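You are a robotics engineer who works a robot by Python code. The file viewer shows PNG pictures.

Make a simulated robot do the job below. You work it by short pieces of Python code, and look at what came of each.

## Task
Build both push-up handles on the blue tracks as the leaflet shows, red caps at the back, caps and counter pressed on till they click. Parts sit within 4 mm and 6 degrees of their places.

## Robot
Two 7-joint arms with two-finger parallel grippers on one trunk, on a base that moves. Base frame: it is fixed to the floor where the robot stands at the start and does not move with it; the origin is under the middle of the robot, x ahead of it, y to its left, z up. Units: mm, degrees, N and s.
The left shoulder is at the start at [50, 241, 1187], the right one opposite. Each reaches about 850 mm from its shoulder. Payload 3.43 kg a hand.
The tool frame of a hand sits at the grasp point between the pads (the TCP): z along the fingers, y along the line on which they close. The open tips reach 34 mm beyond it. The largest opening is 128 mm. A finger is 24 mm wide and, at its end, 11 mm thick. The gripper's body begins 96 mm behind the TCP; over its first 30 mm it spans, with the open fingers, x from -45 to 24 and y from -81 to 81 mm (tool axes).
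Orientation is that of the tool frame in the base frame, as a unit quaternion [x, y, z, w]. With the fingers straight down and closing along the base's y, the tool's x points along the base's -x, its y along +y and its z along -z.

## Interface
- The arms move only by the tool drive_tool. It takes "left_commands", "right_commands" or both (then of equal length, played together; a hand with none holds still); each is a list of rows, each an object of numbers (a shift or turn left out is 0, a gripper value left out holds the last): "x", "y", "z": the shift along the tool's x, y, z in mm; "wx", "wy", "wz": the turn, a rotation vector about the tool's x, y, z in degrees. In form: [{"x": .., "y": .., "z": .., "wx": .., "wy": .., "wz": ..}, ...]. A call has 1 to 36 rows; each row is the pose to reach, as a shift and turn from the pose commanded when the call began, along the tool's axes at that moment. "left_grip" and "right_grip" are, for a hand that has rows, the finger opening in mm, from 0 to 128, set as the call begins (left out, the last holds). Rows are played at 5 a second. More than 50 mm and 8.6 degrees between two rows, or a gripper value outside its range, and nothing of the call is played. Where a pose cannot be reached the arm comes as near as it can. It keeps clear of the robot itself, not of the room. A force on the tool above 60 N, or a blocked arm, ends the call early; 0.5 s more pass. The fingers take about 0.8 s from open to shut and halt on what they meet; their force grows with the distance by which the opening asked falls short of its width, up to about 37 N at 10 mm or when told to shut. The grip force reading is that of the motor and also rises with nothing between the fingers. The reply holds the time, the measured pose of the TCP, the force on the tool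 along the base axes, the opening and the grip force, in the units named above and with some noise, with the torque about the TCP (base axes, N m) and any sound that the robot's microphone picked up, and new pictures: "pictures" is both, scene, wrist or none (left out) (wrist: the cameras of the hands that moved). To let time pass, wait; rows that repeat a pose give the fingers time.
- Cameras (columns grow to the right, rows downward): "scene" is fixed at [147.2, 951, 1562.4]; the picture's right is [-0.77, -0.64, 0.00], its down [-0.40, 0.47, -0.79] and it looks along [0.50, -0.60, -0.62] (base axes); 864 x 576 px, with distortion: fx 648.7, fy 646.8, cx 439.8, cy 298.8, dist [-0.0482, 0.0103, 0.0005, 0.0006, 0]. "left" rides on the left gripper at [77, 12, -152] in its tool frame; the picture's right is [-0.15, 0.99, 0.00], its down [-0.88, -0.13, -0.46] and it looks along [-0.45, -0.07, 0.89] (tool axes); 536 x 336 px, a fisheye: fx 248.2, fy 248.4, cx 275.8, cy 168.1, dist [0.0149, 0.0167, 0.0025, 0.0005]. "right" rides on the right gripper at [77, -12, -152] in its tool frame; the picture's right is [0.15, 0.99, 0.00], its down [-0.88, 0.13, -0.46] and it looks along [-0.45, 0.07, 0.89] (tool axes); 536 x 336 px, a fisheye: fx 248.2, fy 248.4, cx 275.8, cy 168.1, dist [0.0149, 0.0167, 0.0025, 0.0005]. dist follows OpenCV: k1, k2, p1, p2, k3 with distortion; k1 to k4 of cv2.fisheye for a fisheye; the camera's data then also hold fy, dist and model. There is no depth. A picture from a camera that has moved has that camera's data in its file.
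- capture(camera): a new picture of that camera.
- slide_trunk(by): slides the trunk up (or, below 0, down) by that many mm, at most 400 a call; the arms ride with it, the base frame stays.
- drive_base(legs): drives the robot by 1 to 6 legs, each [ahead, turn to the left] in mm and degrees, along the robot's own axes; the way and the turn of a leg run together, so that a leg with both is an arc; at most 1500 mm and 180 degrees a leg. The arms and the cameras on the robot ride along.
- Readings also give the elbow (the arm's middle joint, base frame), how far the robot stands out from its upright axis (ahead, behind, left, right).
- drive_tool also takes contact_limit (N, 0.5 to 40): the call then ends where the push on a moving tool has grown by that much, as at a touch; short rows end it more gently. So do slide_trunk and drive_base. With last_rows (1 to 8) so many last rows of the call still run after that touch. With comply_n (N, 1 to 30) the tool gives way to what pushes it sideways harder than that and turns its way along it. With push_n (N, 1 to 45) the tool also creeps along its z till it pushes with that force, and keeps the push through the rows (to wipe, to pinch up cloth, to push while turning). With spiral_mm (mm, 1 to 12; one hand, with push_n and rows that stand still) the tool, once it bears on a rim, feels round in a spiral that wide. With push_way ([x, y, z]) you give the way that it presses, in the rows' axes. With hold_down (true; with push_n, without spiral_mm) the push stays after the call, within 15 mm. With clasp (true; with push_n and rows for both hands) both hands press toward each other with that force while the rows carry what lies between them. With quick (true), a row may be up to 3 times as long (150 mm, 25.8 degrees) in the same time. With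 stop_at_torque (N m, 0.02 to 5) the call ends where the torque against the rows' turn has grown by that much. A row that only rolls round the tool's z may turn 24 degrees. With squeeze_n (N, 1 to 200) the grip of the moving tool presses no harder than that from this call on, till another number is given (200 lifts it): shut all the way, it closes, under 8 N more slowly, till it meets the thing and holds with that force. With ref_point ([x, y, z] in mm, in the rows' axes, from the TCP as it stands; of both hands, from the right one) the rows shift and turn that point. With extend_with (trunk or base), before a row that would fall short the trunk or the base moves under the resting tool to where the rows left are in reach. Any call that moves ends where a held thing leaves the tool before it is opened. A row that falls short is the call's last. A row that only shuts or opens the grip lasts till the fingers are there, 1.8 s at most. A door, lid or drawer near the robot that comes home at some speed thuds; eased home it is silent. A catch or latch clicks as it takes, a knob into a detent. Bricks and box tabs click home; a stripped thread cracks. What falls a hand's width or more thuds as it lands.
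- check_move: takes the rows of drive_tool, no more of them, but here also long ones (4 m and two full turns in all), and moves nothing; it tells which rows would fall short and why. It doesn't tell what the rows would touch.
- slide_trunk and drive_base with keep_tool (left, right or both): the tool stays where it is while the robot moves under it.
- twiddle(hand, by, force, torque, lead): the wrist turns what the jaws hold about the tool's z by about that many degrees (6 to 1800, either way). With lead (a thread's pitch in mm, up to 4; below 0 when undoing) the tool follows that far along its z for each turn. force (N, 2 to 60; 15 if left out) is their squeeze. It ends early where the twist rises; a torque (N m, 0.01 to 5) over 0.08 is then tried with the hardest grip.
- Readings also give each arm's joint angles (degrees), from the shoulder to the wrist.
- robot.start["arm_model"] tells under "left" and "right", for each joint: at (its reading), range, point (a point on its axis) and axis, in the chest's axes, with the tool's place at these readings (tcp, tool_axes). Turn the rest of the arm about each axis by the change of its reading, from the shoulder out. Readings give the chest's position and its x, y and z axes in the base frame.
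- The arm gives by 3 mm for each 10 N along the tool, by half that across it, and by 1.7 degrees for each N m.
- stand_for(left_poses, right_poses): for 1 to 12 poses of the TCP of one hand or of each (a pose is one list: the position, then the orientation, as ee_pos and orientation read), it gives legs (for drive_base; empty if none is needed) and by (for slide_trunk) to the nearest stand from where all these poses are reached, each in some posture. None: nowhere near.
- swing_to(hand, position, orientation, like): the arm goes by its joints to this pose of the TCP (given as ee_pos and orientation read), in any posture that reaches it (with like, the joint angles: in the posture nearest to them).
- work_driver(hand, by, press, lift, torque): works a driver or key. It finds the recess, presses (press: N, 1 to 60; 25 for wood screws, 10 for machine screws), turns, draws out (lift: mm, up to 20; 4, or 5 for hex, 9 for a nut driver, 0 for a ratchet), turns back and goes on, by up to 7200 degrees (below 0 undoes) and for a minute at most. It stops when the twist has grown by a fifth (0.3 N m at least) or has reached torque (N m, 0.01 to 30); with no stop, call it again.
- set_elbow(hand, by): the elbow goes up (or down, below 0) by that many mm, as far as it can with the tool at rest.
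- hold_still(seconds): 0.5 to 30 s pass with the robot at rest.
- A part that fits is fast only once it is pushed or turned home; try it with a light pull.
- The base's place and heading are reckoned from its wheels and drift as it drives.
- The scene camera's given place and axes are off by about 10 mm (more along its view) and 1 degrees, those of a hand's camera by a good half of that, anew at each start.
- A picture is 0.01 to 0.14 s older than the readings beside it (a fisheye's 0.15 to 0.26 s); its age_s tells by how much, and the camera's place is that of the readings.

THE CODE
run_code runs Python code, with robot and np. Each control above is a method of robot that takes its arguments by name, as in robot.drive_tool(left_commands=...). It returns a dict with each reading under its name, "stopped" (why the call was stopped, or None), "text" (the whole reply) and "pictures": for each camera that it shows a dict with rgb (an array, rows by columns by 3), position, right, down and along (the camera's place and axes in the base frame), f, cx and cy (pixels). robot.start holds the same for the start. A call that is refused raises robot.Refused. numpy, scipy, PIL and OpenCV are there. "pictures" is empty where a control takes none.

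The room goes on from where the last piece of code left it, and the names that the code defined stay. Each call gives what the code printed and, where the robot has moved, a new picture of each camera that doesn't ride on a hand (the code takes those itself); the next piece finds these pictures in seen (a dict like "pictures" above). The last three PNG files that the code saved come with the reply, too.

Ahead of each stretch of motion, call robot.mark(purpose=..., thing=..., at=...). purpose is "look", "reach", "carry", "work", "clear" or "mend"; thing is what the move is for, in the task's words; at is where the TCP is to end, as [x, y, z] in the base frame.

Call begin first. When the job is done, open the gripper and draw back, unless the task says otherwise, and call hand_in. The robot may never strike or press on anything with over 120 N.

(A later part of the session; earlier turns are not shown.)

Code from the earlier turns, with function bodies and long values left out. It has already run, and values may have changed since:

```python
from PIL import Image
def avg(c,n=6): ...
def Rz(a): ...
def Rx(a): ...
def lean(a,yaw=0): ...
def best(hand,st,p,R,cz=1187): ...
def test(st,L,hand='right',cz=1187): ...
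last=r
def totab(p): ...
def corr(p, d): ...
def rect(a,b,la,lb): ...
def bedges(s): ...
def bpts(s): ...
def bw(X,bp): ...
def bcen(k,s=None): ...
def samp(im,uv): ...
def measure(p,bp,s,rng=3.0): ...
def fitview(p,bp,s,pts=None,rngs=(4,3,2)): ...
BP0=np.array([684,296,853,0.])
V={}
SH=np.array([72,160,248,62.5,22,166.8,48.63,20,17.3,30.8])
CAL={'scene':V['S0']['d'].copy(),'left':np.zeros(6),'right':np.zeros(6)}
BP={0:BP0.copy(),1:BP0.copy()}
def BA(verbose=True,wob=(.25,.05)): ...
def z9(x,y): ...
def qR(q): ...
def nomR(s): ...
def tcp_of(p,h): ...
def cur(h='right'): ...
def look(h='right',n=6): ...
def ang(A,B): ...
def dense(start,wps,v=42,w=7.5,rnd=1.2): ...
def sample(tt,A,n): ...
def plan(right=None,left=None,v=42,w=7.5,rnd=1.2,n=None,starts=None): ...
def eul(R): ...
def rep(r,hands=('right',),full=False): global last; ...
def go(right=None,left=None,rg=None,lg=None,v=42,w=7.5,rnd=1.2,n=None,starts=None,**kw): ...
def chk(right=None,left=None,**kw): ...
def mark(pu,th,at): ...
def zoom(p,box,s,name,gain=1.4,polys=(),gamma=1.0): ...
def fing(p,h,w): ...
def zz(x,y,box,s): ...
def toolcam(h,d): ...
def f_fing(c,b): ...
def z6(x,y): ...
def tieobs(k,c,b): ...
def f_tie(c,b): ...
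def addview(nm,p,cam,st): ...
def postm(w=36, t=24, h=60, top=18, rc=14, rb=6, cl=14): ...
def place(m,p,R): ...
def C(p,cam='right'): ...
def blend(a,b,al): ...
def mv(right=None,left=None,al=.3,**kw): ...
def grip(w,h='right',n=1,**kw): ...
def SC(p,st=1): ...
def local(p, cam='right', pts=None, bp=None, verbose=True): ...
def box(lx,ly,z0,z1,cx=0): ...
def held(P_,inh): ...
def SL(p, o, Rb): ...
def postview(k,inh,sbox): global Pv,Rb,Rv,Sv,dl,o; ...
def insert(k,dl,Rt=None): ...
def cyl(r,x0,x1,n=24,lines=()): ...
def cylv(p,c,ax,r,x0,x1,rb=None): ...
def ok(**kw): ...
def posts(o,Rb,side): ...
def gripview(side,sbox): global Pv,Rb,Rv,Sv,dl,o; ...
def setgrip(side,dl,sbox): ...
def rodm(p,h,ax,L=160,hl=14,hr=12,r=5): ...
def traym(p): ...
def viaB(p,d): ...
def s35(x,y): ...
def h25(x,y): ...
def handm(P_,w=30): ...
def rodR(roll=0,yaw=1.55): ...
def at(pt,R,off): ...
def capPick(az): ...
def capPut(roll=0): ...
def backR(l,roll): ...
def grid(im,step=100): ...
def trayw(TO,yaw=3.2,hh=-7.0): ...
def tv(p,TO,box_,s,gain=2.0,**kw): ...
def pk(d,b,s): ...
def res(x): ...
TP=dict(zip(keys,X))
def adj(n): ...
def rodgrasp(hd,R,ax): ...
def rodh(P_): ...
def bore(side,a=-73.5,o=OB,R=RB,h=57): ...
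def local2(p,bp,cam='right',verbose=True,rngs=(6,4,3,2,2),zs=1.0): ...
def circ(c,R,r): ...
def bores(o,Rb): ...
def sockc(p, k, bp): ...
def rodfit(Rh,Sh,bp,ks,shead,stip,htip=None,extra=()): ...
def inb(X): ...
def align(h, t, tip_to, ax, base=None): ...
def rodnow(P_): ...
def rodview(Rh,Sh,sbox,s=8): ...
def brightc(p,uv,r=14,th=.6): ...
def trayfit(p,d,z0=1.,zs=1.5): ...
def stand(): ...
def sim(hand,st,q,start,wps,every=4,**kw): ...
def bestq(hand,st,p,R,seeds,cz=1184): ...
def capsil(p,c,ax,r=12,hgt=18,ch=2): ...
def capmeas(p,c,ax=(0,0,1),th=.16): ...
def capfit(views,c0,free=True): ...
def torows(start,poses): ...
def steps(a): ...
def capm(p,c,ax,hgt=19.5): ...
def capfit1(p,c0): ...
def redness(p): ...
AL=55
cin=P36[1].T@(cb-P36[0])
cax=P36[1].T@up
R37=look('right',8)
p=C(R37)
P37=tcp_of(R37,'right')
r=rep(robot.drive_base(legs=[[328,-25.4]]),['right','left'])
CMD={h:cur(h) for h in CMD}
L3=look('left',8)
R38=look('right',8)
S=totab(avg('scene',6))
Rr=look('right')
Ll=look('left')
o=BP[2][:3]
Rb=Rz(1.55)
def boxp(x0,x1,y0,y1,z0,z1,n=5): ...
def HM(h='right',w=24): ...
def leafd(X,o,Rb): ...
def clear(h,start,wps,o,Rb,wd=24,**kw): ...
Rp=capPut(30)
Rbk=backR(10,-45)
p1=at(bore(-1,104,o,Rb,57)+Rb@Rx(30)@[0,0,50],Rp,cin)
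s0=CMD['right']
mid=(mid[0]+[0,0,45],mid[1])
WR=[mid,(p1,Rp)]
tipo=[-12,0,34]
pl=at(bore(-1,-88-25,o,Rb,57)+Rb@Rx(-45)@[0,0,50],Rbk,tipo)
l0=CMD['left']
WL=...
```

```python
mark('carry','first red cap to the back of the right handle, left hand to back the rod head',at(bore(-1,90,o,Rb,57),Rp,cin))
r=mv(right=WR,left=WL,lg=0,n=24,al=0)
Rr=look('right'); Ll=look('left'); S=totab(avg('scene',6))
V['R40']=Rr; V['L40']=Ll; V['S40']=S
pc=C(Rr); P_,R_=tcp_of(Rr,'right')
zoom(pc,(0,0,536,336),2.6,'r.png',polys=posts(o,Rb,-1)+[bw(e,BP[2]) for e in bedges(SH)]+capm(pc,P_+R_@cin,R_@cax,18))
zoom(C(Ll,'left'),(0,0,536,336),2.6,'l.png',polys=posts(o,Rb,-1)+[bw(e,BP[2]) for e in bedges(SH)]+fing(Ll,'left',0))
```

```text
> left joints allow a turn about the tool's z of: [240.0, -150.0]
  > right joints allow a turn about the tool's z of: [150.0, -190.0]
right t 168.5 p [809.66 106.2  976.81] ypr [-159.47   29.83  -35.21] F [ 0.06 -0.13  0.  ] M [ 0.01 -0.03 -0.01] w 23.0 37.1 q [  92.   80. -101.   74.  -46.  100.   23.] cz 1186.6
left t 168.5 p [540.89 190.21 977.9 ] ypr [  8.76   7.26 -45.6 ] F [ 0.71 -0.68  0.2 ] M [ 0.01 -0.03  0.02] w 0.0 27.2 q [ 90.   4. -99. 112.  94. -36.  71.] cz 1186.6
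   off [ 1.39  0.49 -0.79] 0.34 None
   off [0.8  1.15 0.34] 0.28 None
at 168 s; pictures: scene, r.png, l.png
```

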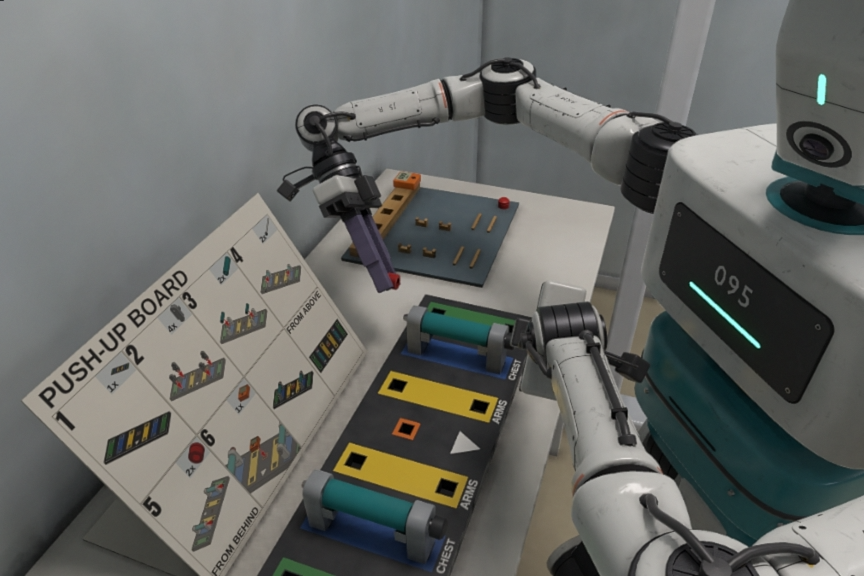

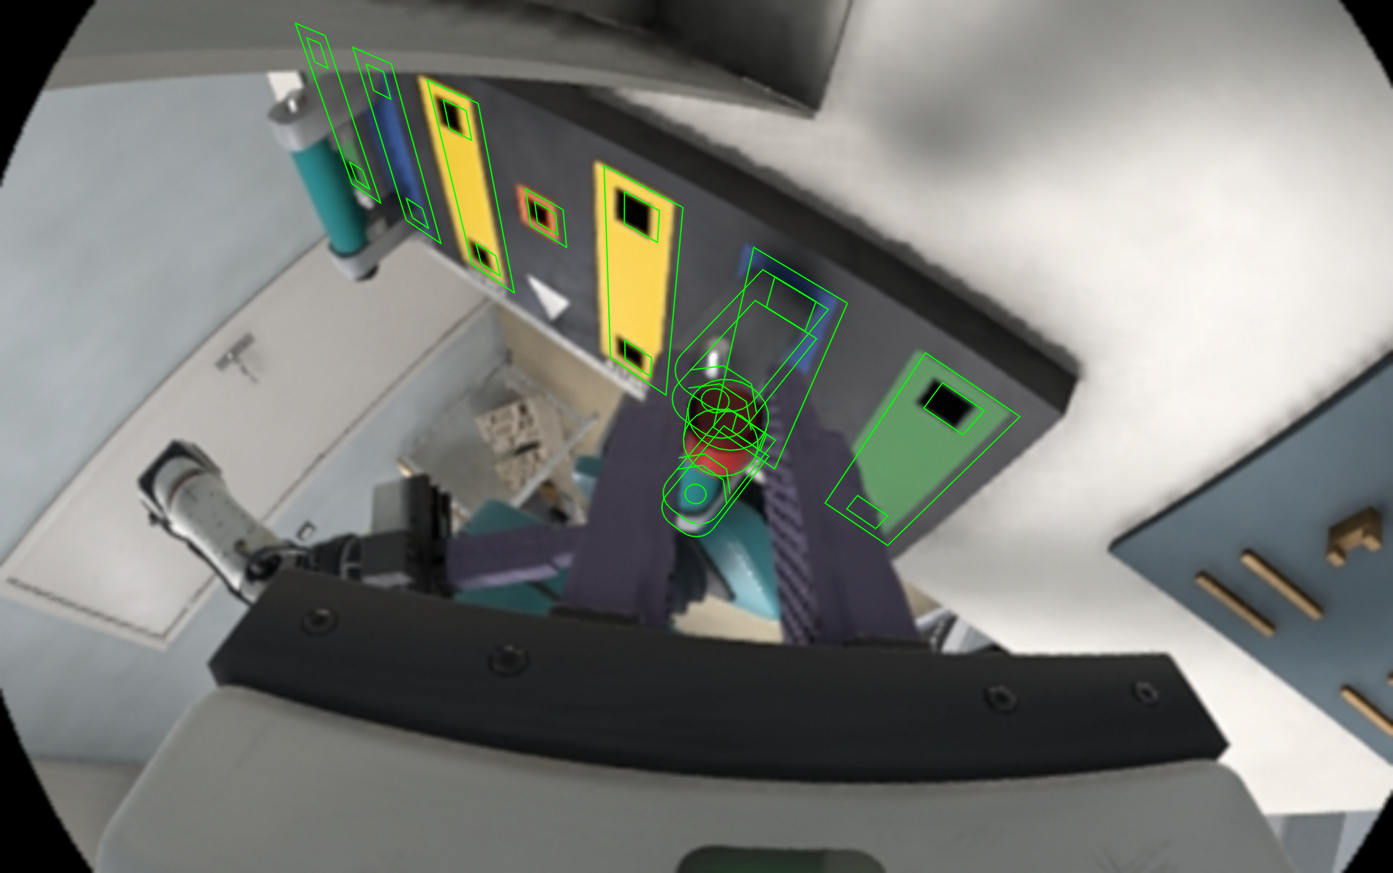

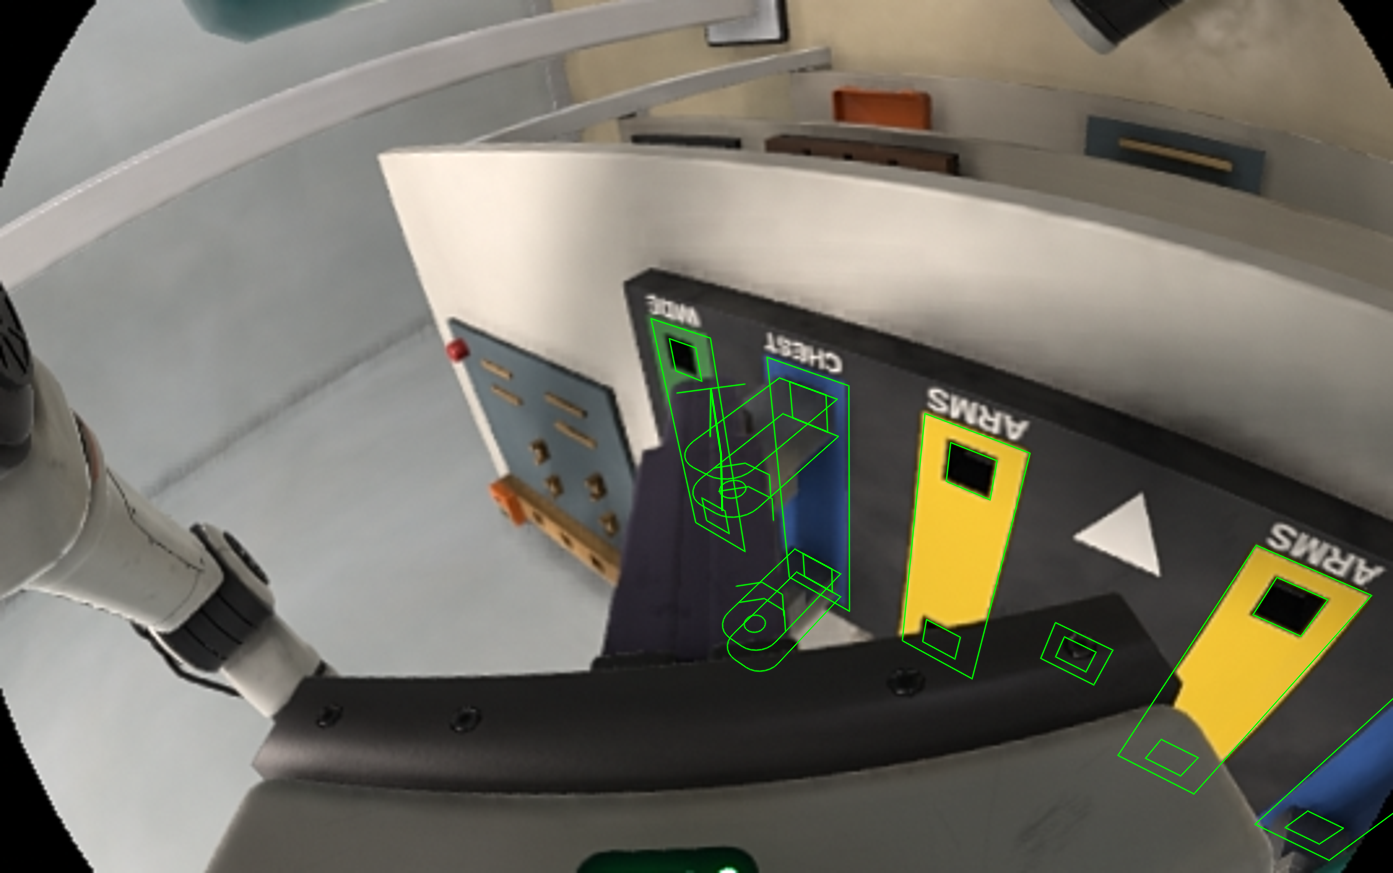

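```python
oR,RbR,bpR=local2(Rr,BP[2]+[0,3,0,0],'right')
oL,RbL,bpL=local2(Ll,BP[2],'left')
o1,Rb1,_=local(Rr,bp=BP[2]+[0,3,0,0]); o2,Rb2,_=local(Ll,'left',bp=BP[2])
print(bore(-1,80,oR,RbR),bore(-1,80,o1,Rb1)); print(bore(-1,-88,oL,RbL),bore(-1,-88,o2,Rb2))
sl=SL(S,oR,RbR); P_,R_=tcp_of(Rr,'right')
rod=lambda p,o,Rb,s,a0=-76: rodm(p,bore(s,a0,o,Rb,56.7),Rb[:,0],160,13,12,5.25)
a=zoom(sl,(370,255,450,335),9,None,polys=rod(sl,oR,RbR,-1)+capm(sl,P_+R_@cin,R_@cax,18)+fing(Rr,'right',24),gamma=.8)
b=zoom(sl,(370,255,450,335),9,None,gamma=.8)
Image.fromarray(np.hstack([a,b])).save('s.png')
a=zoom(pc,(240,110,320,190),9,None,polys=rod(pc,oR,RbR,-1)[4:]+capm(pc,P_+R_@cin,R_@cax,18)+posts(oR,RbR,-1)[:2],gamma=.7)
b=zoom(pc,(240,110,320,190),9,None,gamma=.7)
Image.fromarray(np.hstack([a,b])).save('r.png')
sll=SL(S,oL,RbL)
a=zoom(sll,(480,295,560,375),9,None,polys=rod(sll,oL,RbL,-1)+fing(Ll,'left',0),gamma=.7)
b=zoom(sll,(480,295,560,375),9,None,gamma=.7)
Image.fromarray(np.hstack([a,b])).save('l.png')
```

```text
board [670.18 298.56 863.65   0.95   0.29   0.02] +- [0.34 0.23 0.5  0.09 0.07 0.11] 97 0.13
board [667.61 294.95 864.52   0.95  -0.22   0.17] +- [0.39 0.24 0.45 0.07 0.05 0.11] 85 0.14
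local board [670.36 299.55 864.88] [ 0.89 -0.13  0.36] 94 0.12
local board [666.72 294.17 863.79] [ 0.93  0.44 -0.21] 85 0.12
[752.78 140.59 921.03] [752.71 140.45 921.04]
[581.85 132.97 921.66] [581.77 132.97 922.04]
at 168 s; pictures: s.png, r.png, l.png
```

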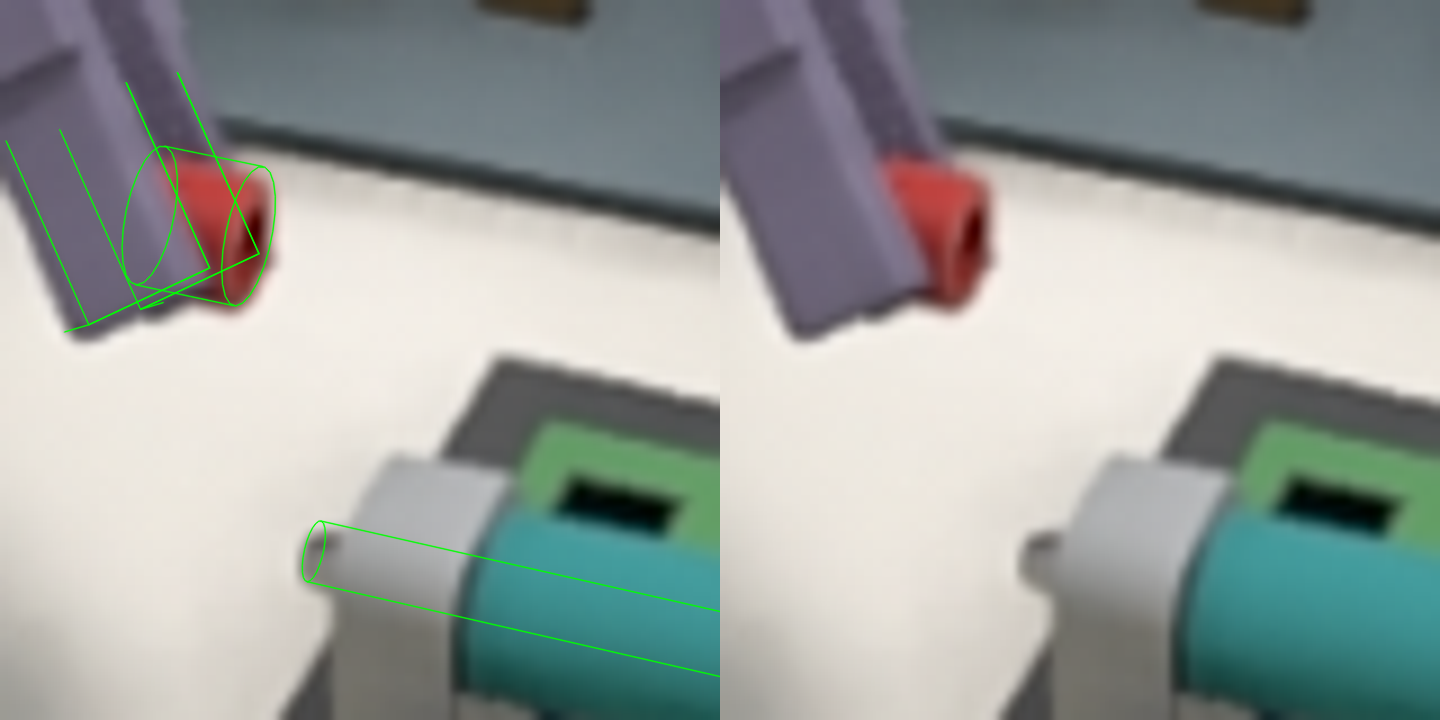

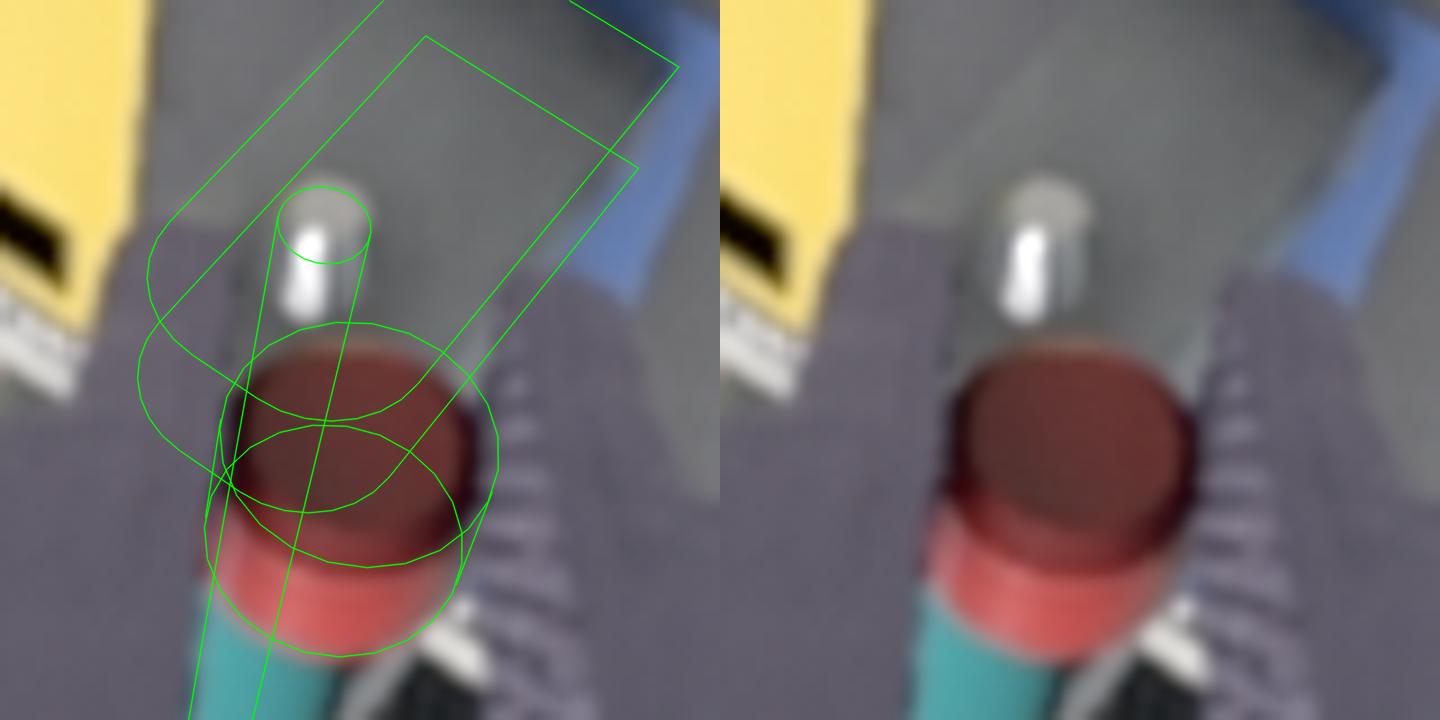

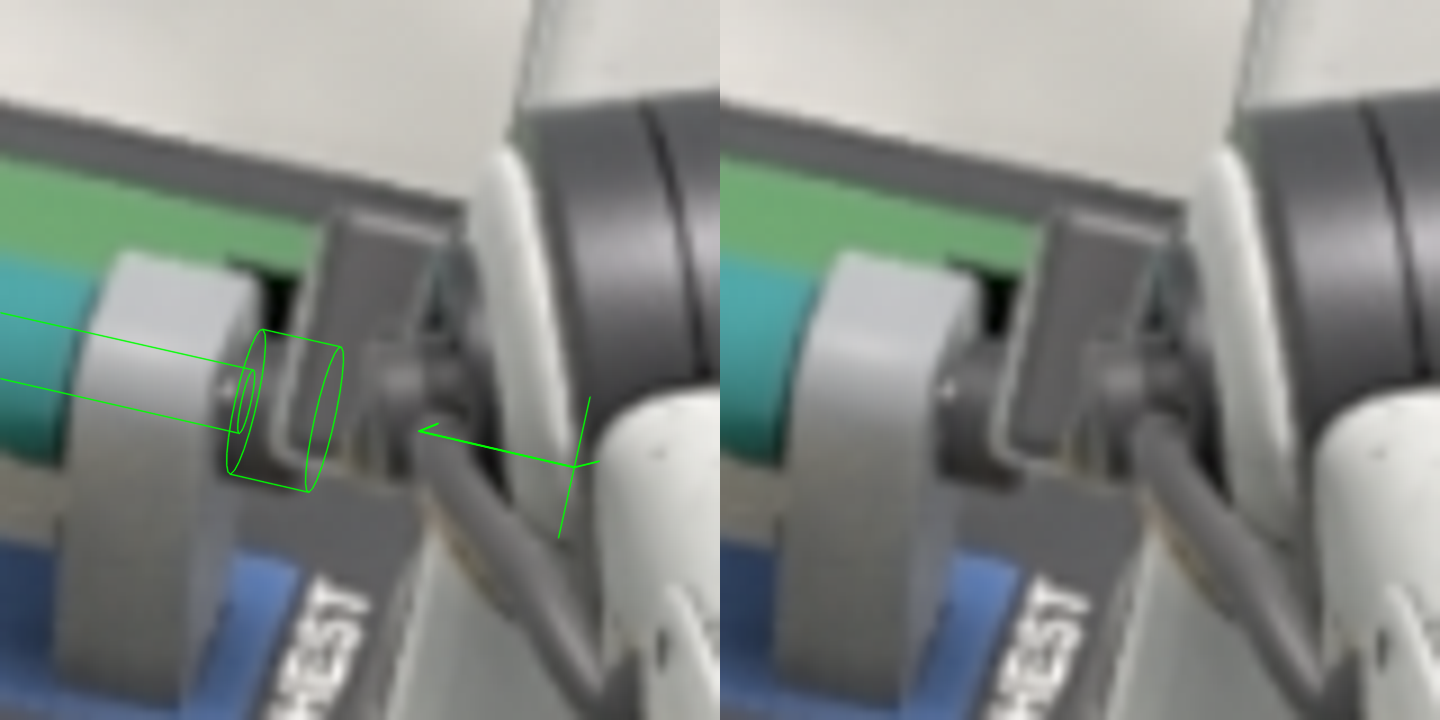

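```python
Rb=Rz(1.0); Rp=Rb@Rx(30)@lean(35,180); Rbk=Rb@Rx(-45)@lean(10)
WR=[(at(bore(-1,97,oR,RbR,56.5)+Rb@Rx(30)@[0,0,8],Rp,cin),Rp),(at(bore(-1,90,oR,RbR,56.5),Rp,cin),Rp)]
WL=[(at(bore(-1,-102,oL,RbL,56.5)+Rb@Rx(-45)@[0,0,5],Rbk,tipo),Rbk),(at(bore(-1,-95,oL,RbL,56.5)+Rb@Rx(-45)@[0,0,-3],Rbk,tipo),Rbk)]
CMD['right']=blend(CMD['right'],tcp_of(Rr,'right'),1.0); CMD['left']=blend(CMD['left'],tcp_of(Ll,'left'),1.0)
clear('right',CMD['right'],WR,oR,RbR,v=12); ok(right=WR,left=WL,v=12)
r=mv(right=WR,left=WL,v=12,al=0)
def views(side,a0=-76,sb=None,rb=(240,125,320,205),wd=24):
    global Rr,Ll,S
    Rr=look('right'); Ll=look('left'); S=totab(avg('scene',6))
    sb=sb or {-1:(370,275,450,355),1:(265,450,345,530)}[side]
    sl=SL(S,oR,RbR); P_,R_=tcp_of(Rr,'right'); pc=C(Rr)
    print('cap in board',(P_+R_@cin-oR)@RbR)
    a=zoom(sl,sb,9,None,polys=rod(sl,oR,RbR,side,a0)+capm(sl,P_+R_@cin,R_@cax,18)+fing(Rr,'right',wd),gamma=.8); b=zoom(sl,sb,9,None,gamma=.8)
    Image.fromarray(np.hstack([a,b])).save('s.png')
    a=zoom(pc,rb,9,None,polys=rod(pc,oR,RbR,side,a0)[4:]+capm(pc,P_+R_@cin,R_@cax,18)+posts(oR,RbR,side)[:2],gamma=.7); b=zoom(pc,rb,9,None,gamma=.7)
    Image.fromarray(np.hstack([a,b])).save('r.png')
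    pl_=C(Ll,'left'); lb=(225,105,345,225); P_,R_=tcp_of(Ll,'left'); print('left tip in board',(P_+R_@tipo-oL)@RbL)
    a=zoom(pl_,lb,6,None,polys=rod(pl_,oL,RbL,side,a0)+fing(Ll,'left',0)+posts(oL,RbL,side)[5:7],gamma=.55); b=zoom(pl_,lb,6,None,gamma=.55)
    Image.fromarray(np.hstack([a,b])).save('l.png')
views(-1)
```

```text
leaf,handle,zmin,umax
 [[  56   53   49   45   41   38   37]
 [  24   18   13   11    8    4    2]
 [ 932  926  917  909  901  896  893]
 [1013 1011 1009 1007 1004 1000  997]]
every row is in reach
  > left joints allow a turn about the tool's z of: [240.0, -100.0]
  > right joints allow a turn about the tool's z of: [150.0, -190.0]
right t 170.4 p [793.53 132.15 934.25] ypr [-159.38   29.31  -35.24] F [0.01 0.32 0.1 ] M [-0.02  0.02  0.  ] w 23.0 37.1 q [  87.   79. -102.   78.  -45.   91.   22.] cz 1186.6
left t 170.4 p [554.48 152.36 940.85] ypr [  8.01   7.15 -45.07] F [-0.29 -0.22  0.3 ] M [ 0.02  0.02 -0.03] w 0.0 27.5 q [  86.   -5. -102.  104.   89.  -34.   73.] cz 1186.6
   off [-0.48 -1.14 -0.58] 0.56 None
   off [-2.3  -0.26 -0.41] 0.38 None
cap in board [  89.57 -161.24   55.73]
left tip in board [ -97.3  -162.2    53.82]
at 170 s; pictures: scene, s.png, r.png, l.png
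```

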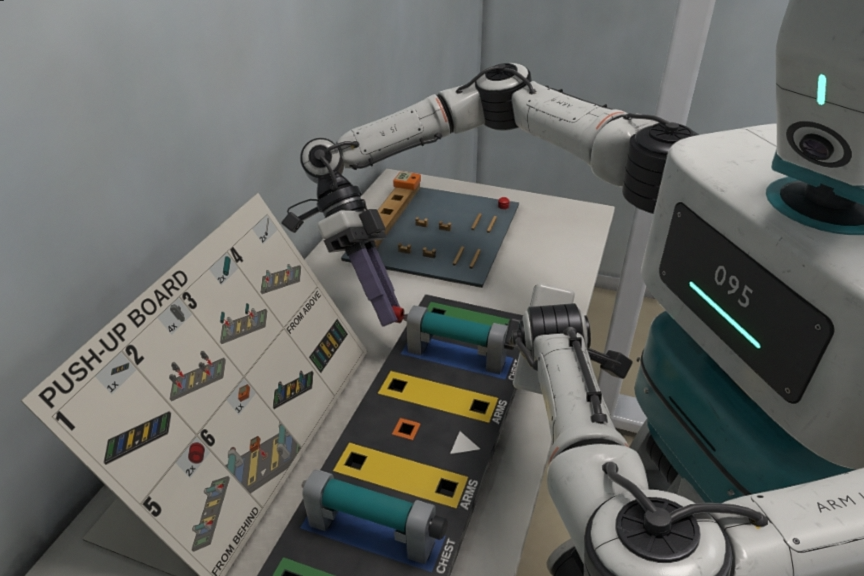

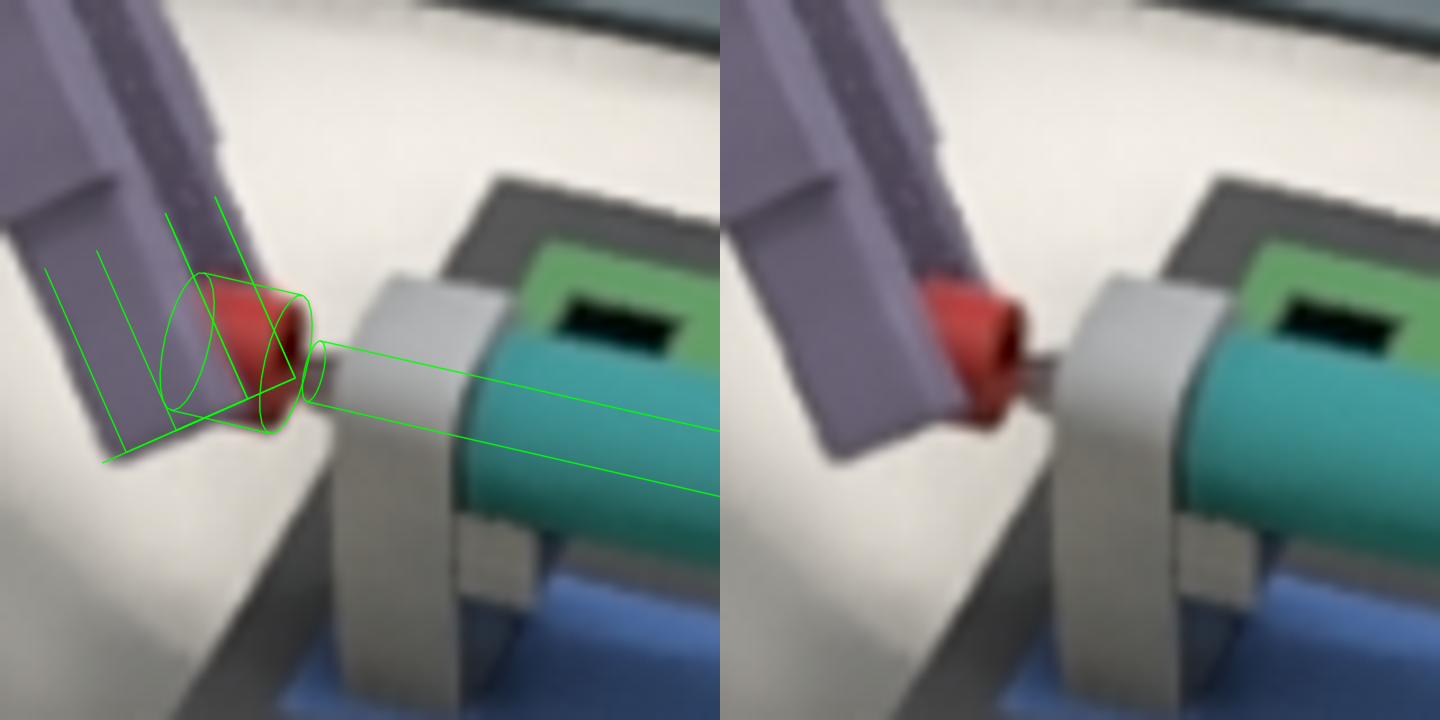

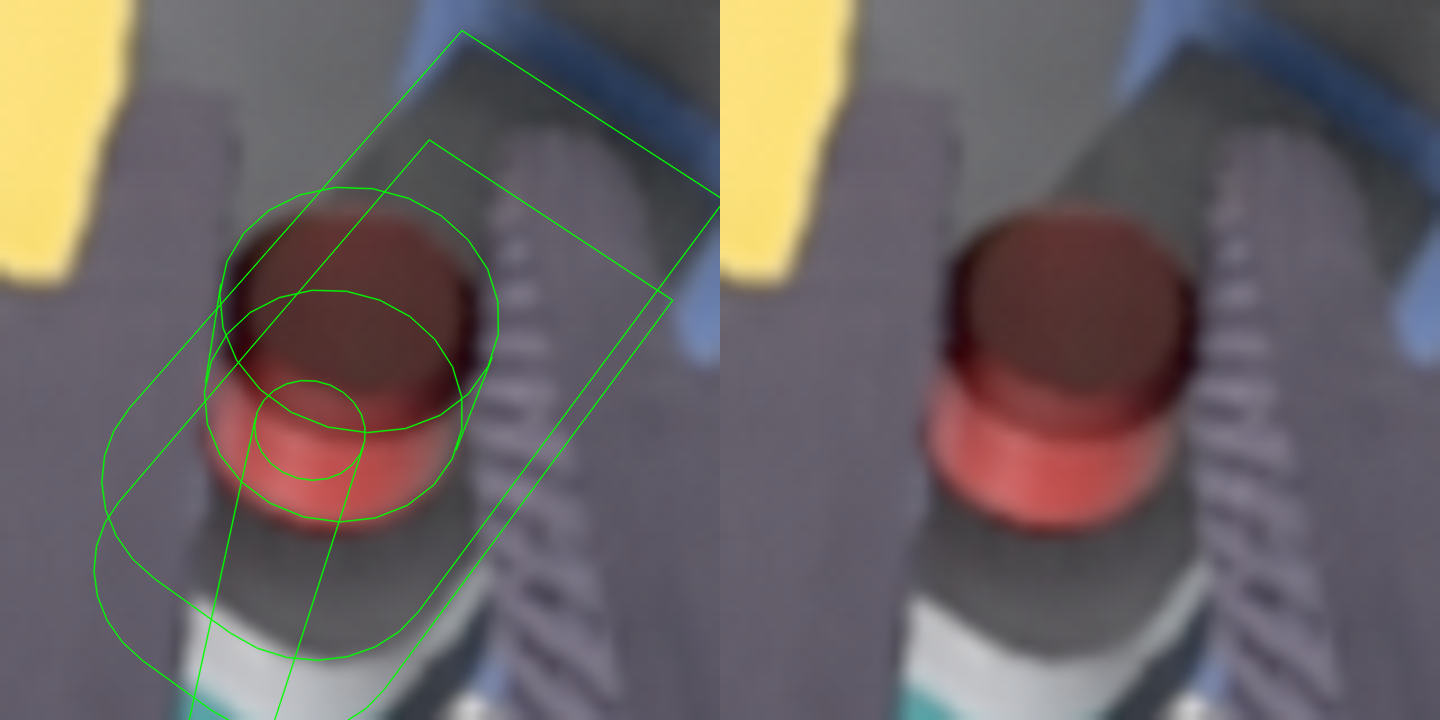

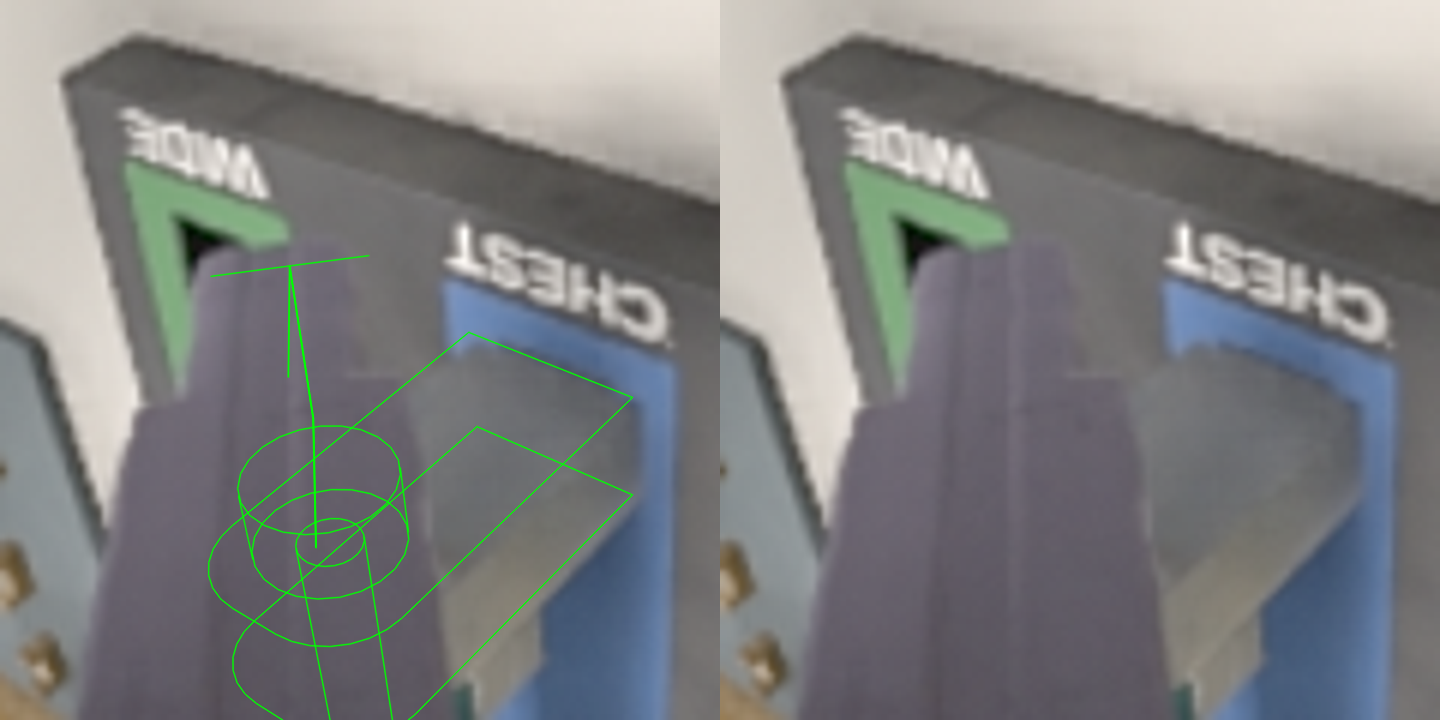

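```python
V['R41']=Rr; V['L41']=Ll; V['S41']=S
o3,Rb3,_=local2(Rr,bpR,'right'); o4,Rb4,_=local(Rr,bp=bpR)
P_,R_=tcp_of(Rr,'right')
for oo,RR in ((o3,Rb3),(o4,Rb4)):
    c=(P_+R_@cin-oo)@RR; print(c,'rolled offset to rod',Rx(30).T@(c-[84.7,-159.3,55.5]),'axis',RR.T@R_@cax)
o5,Rb5,_=local2(Ll,bpL,'left'); P_,R_=tcp_of(Ll,'left'); print((P_+R_@tipo-o5)@Rb5)
```

```text
board [669.43 297.34 863.42   1.05   0.4   -0.08] +- [0.3  0.22 0.46 0.1  0.07 0.12] 73 0.12
local board [670.15 298.36 864.51] [ 0.92 -0.31  0.52] 75 0.09
[  89.9  -160.14   56.35] rolled offset to rod [ 5.2  -0.31  1.16] axis [1.   0.   0.01]
[  89.95 -159.8    56.22] rolled offset to rod [ 5.25 -0.08  0.87] axis [1.   0.01 0.  ]
board [667.45 296.2  864.21   0.75  -0.07   0.03] +- [0.39 0.23 0.5  0.09 0.06 0.14] 49 0.20
[ -96.97 -164.21   54.25]
at 170 s; pictures: none, as the robot has not moved
```

```python
U=Rb[:,0]; UP=Rb@Rx(30)@[0,0,1]; LT=Rb@Rx(30)@[0,1,0]
mark('work','press the first red cap onto the right rod tip, left hand backing the head',at(bore(-1,74,oR,RbR,56),Rp,cin))
pr,Rr_=CMD['right']; pl,Rl_=CMD['left']
d=-1.4*UP+.3*LT
r=mv(right=[(pr+d-2*U,Rr_),(pr+d-11*U,Rr_)],left=[(pl+[0,1.5,0]+10*U,Rl_)],v=2.5,al=0,contact_limit=6)
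views(-1)
```

```text
> left joints allow a turn about the tool's z of: [240.0, -150.0]
  > right joints allow a turn about the tool's z of: [150.0, -190.0]
right t 172.2 p [782.76 132.86 933.84] ypr [-159.49   29.34  -35.25] F [-0.32 -0.31 -0.4 ] M [ 0.01  0.01 -0.01] w 23.0 37.6 q [  87.   81. -102.   82.  -46.   90.   24.] cz 1186.6
left t 172.2 p [566.09 153.41 941.41] ypr [  8.2    7.17 -45.17] F [-0.57 -0.12 -0.3 ] M [0.01 0.01 0.  ] w 0.0 27.5 q [  86.   -5. -101.  102.   91.  -35.   70.] cz 1186.6
   off [-0.24 -1.2   0.08] 0.48 None
   off [-0.69 -0.88  0.14] 0.31 None
cap in board [  78.82 -160.29   55.33]
left tip in board [ -85.59 -161.33   54.46]
at 172 s; pictures: scene, s.png, r.png, l.png
```

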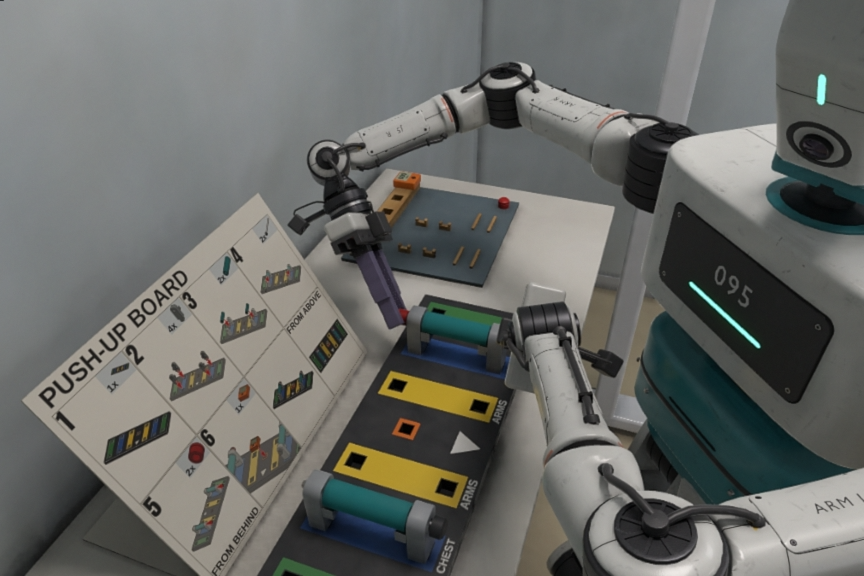

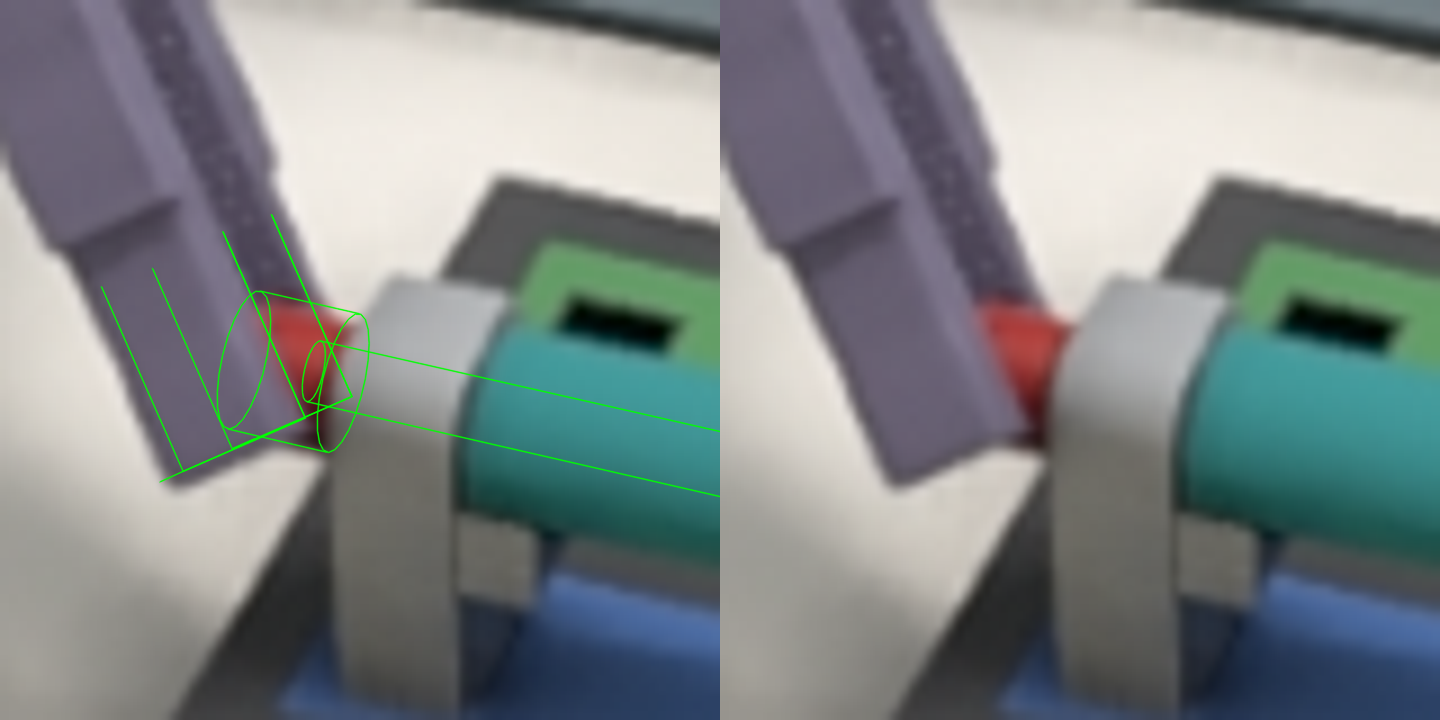

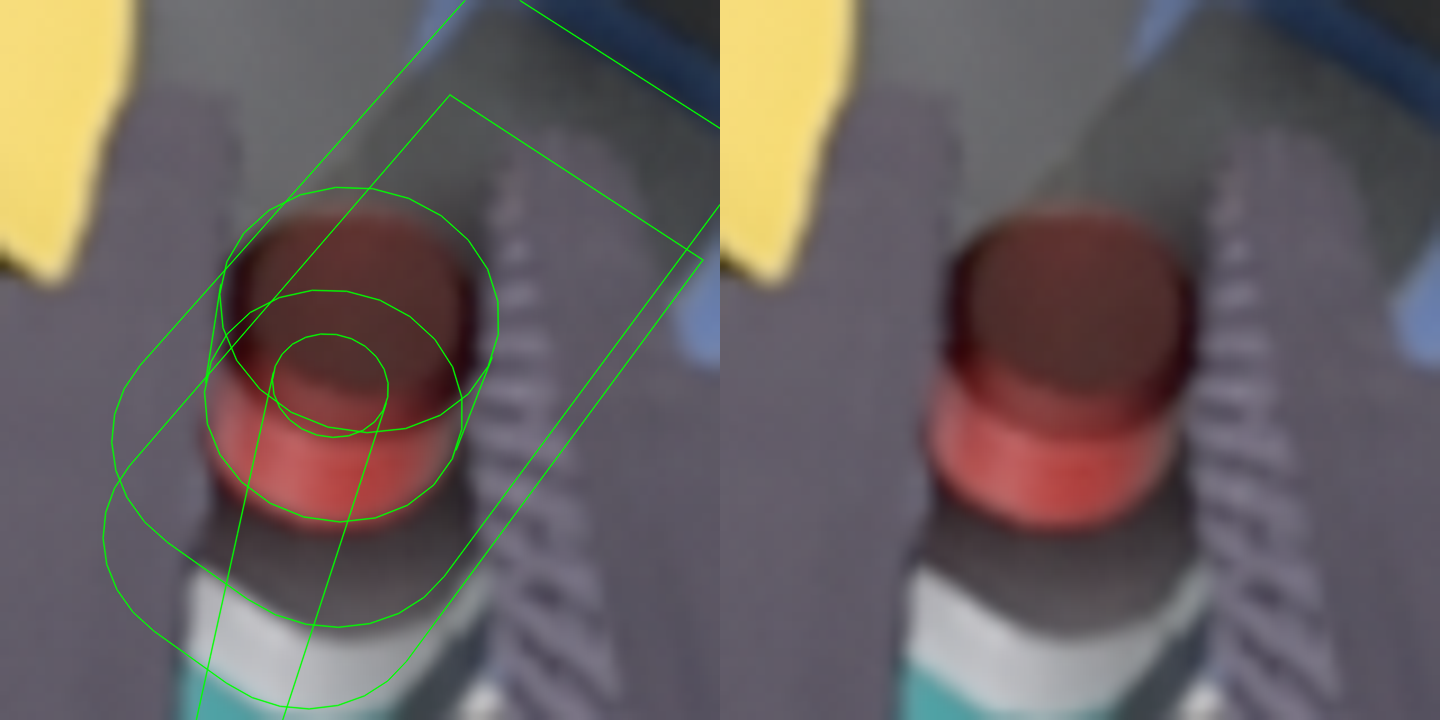

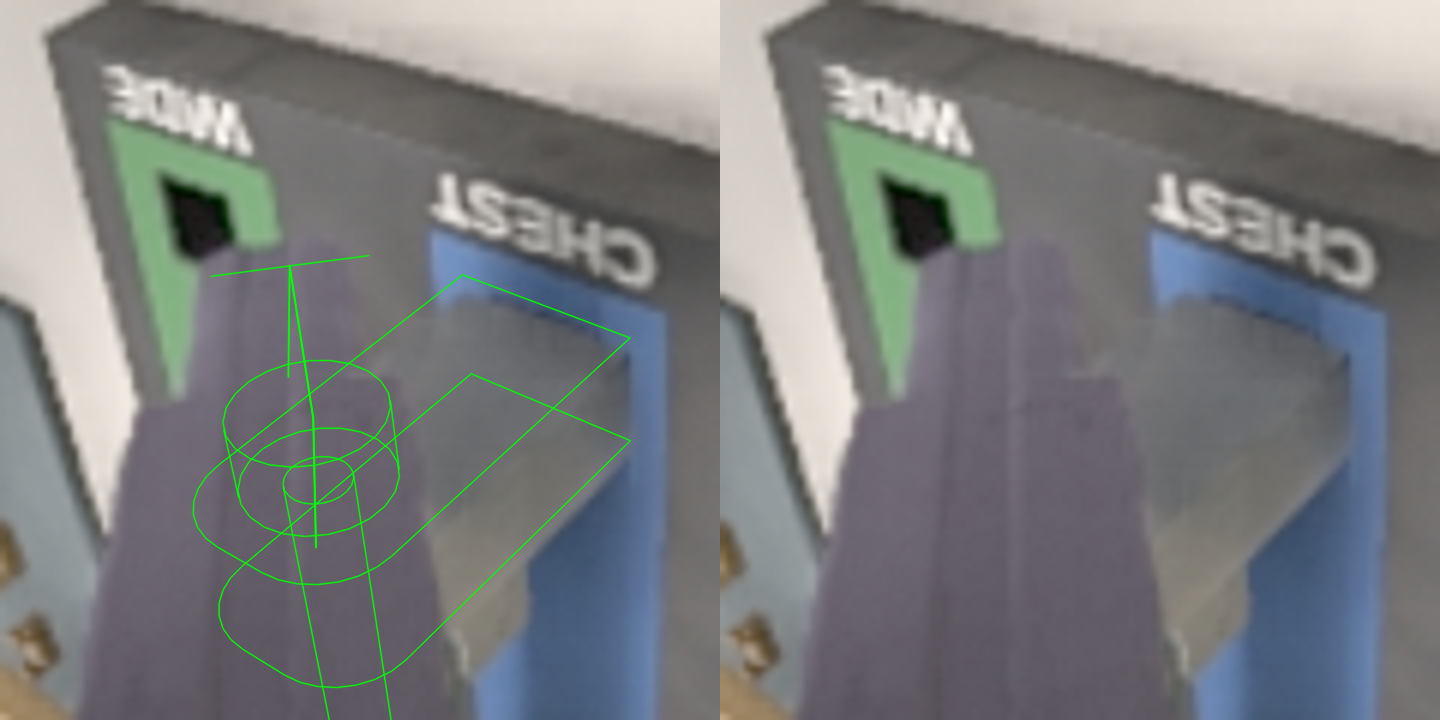

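```python
def sq(dr,dl,lim=None,v=2,ex=np.zeros(3)):
    pr,Rr_=CMD['right']; pl,Rl_=CMD['left']; kw={'contact_limit':lim} if lim else {}
    r=mv(right=[(pr-dr*U+ex,Rr_)],left=[(pl+dl*U,Rl_)],v=v,al=0,**kw)
    P_,R_=cur('right'); a=(P_+R_@cin-oR)@RbR; P_,R_=cur('left'); print('cap',a,'left',(P_+R_@tipo-oL)@RbL)
    return r
r=sq(6.5,5,25)
```

```text
> left joints allow a turn about the tool's z of: [240.0, -150.0]
  > right joints allow a turn about the tool's z of: [150.0, -190.0]
  > heard: snap
right t 173.6 p [779.27 132.33 934.61] ypr [-159.66   29.4   -35.12] F [5.7  0.21 0.7 ] M [-0.01 -0.05 -0.04] w 23.0 37.0 q [  87.   81. -102.   83.  -46.   89.   24.] cz 1186.6
left t 173.6 p [568.24 151.27 940.8 ] ypr [  7.71   6.85 -45.02] F [-6.24 -0.23  0.  ] M [ 0.03  0.15 -0.15] w 0.0 26.7 q [  85.   -6. -101.  101.   93.  -36.   68.] cz 1186.6
   off [ 2.78 -1.62  0.85] 0.39 None
   off [-3.54 -3.1  -0.47] 0.58 None
cap [  75.34 -160.73   56.09] left [ -83.78 -163.6    53.7 ]
at 174 s; pictures: scene
```

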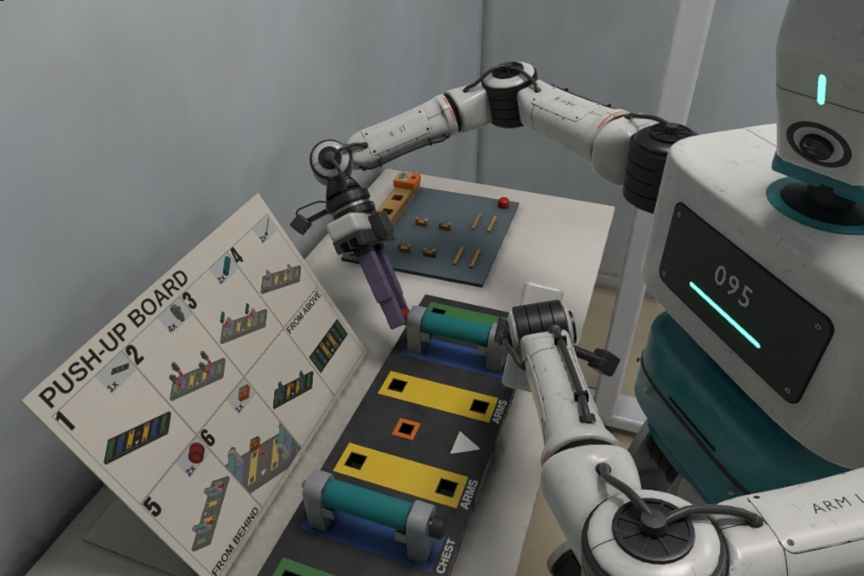

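```python
mark('work','light pull on the first red cap to check it holds',CMD['right'][0]+8*U)
r=sq(-8,-12,v=4)
views(-1,-74)
```

```text
> left joints allow a turn about the tool's z of: [240.0, -150.0]
  > right joints allow a turn about the tool's z of: [150.0, -190.0]
right t 175.0 p [781.64 132.45 933.69] ypr [-159.27   30.    -35.2 ] F [-3.72 -1.23  0.7 ] M [-0.01  0.05  0.02] w 23.0 37.0 q [  87.   80. -102.   81.  -45.   90.   24.] cz 1184.0
left t 175.0 p [558.52 153.01 941.64] ypr [  8.12   7.28 -45.06] F [-0.58 -0.43 -0.7 ] M [ 0.03 -0.   -0.05] w 0.0 27.2 q [  87.   -5. -102.  104.   90.  -34.   71.] cz 1184.0
   off [-2.85 -1.63 -0.07] 0.48 None
   off [-1.26 -1.16  0.38] 0.45 None
cap [  77.51 -160.88   55.48] left [ -93.15 -161.58   54.66]
cap in board [  77.51 -160.88   55.48]
left tip in board [ -93.15 -161.58   54.66]
at 175 s; pictures: scene, s.png, r.png, l.png
```

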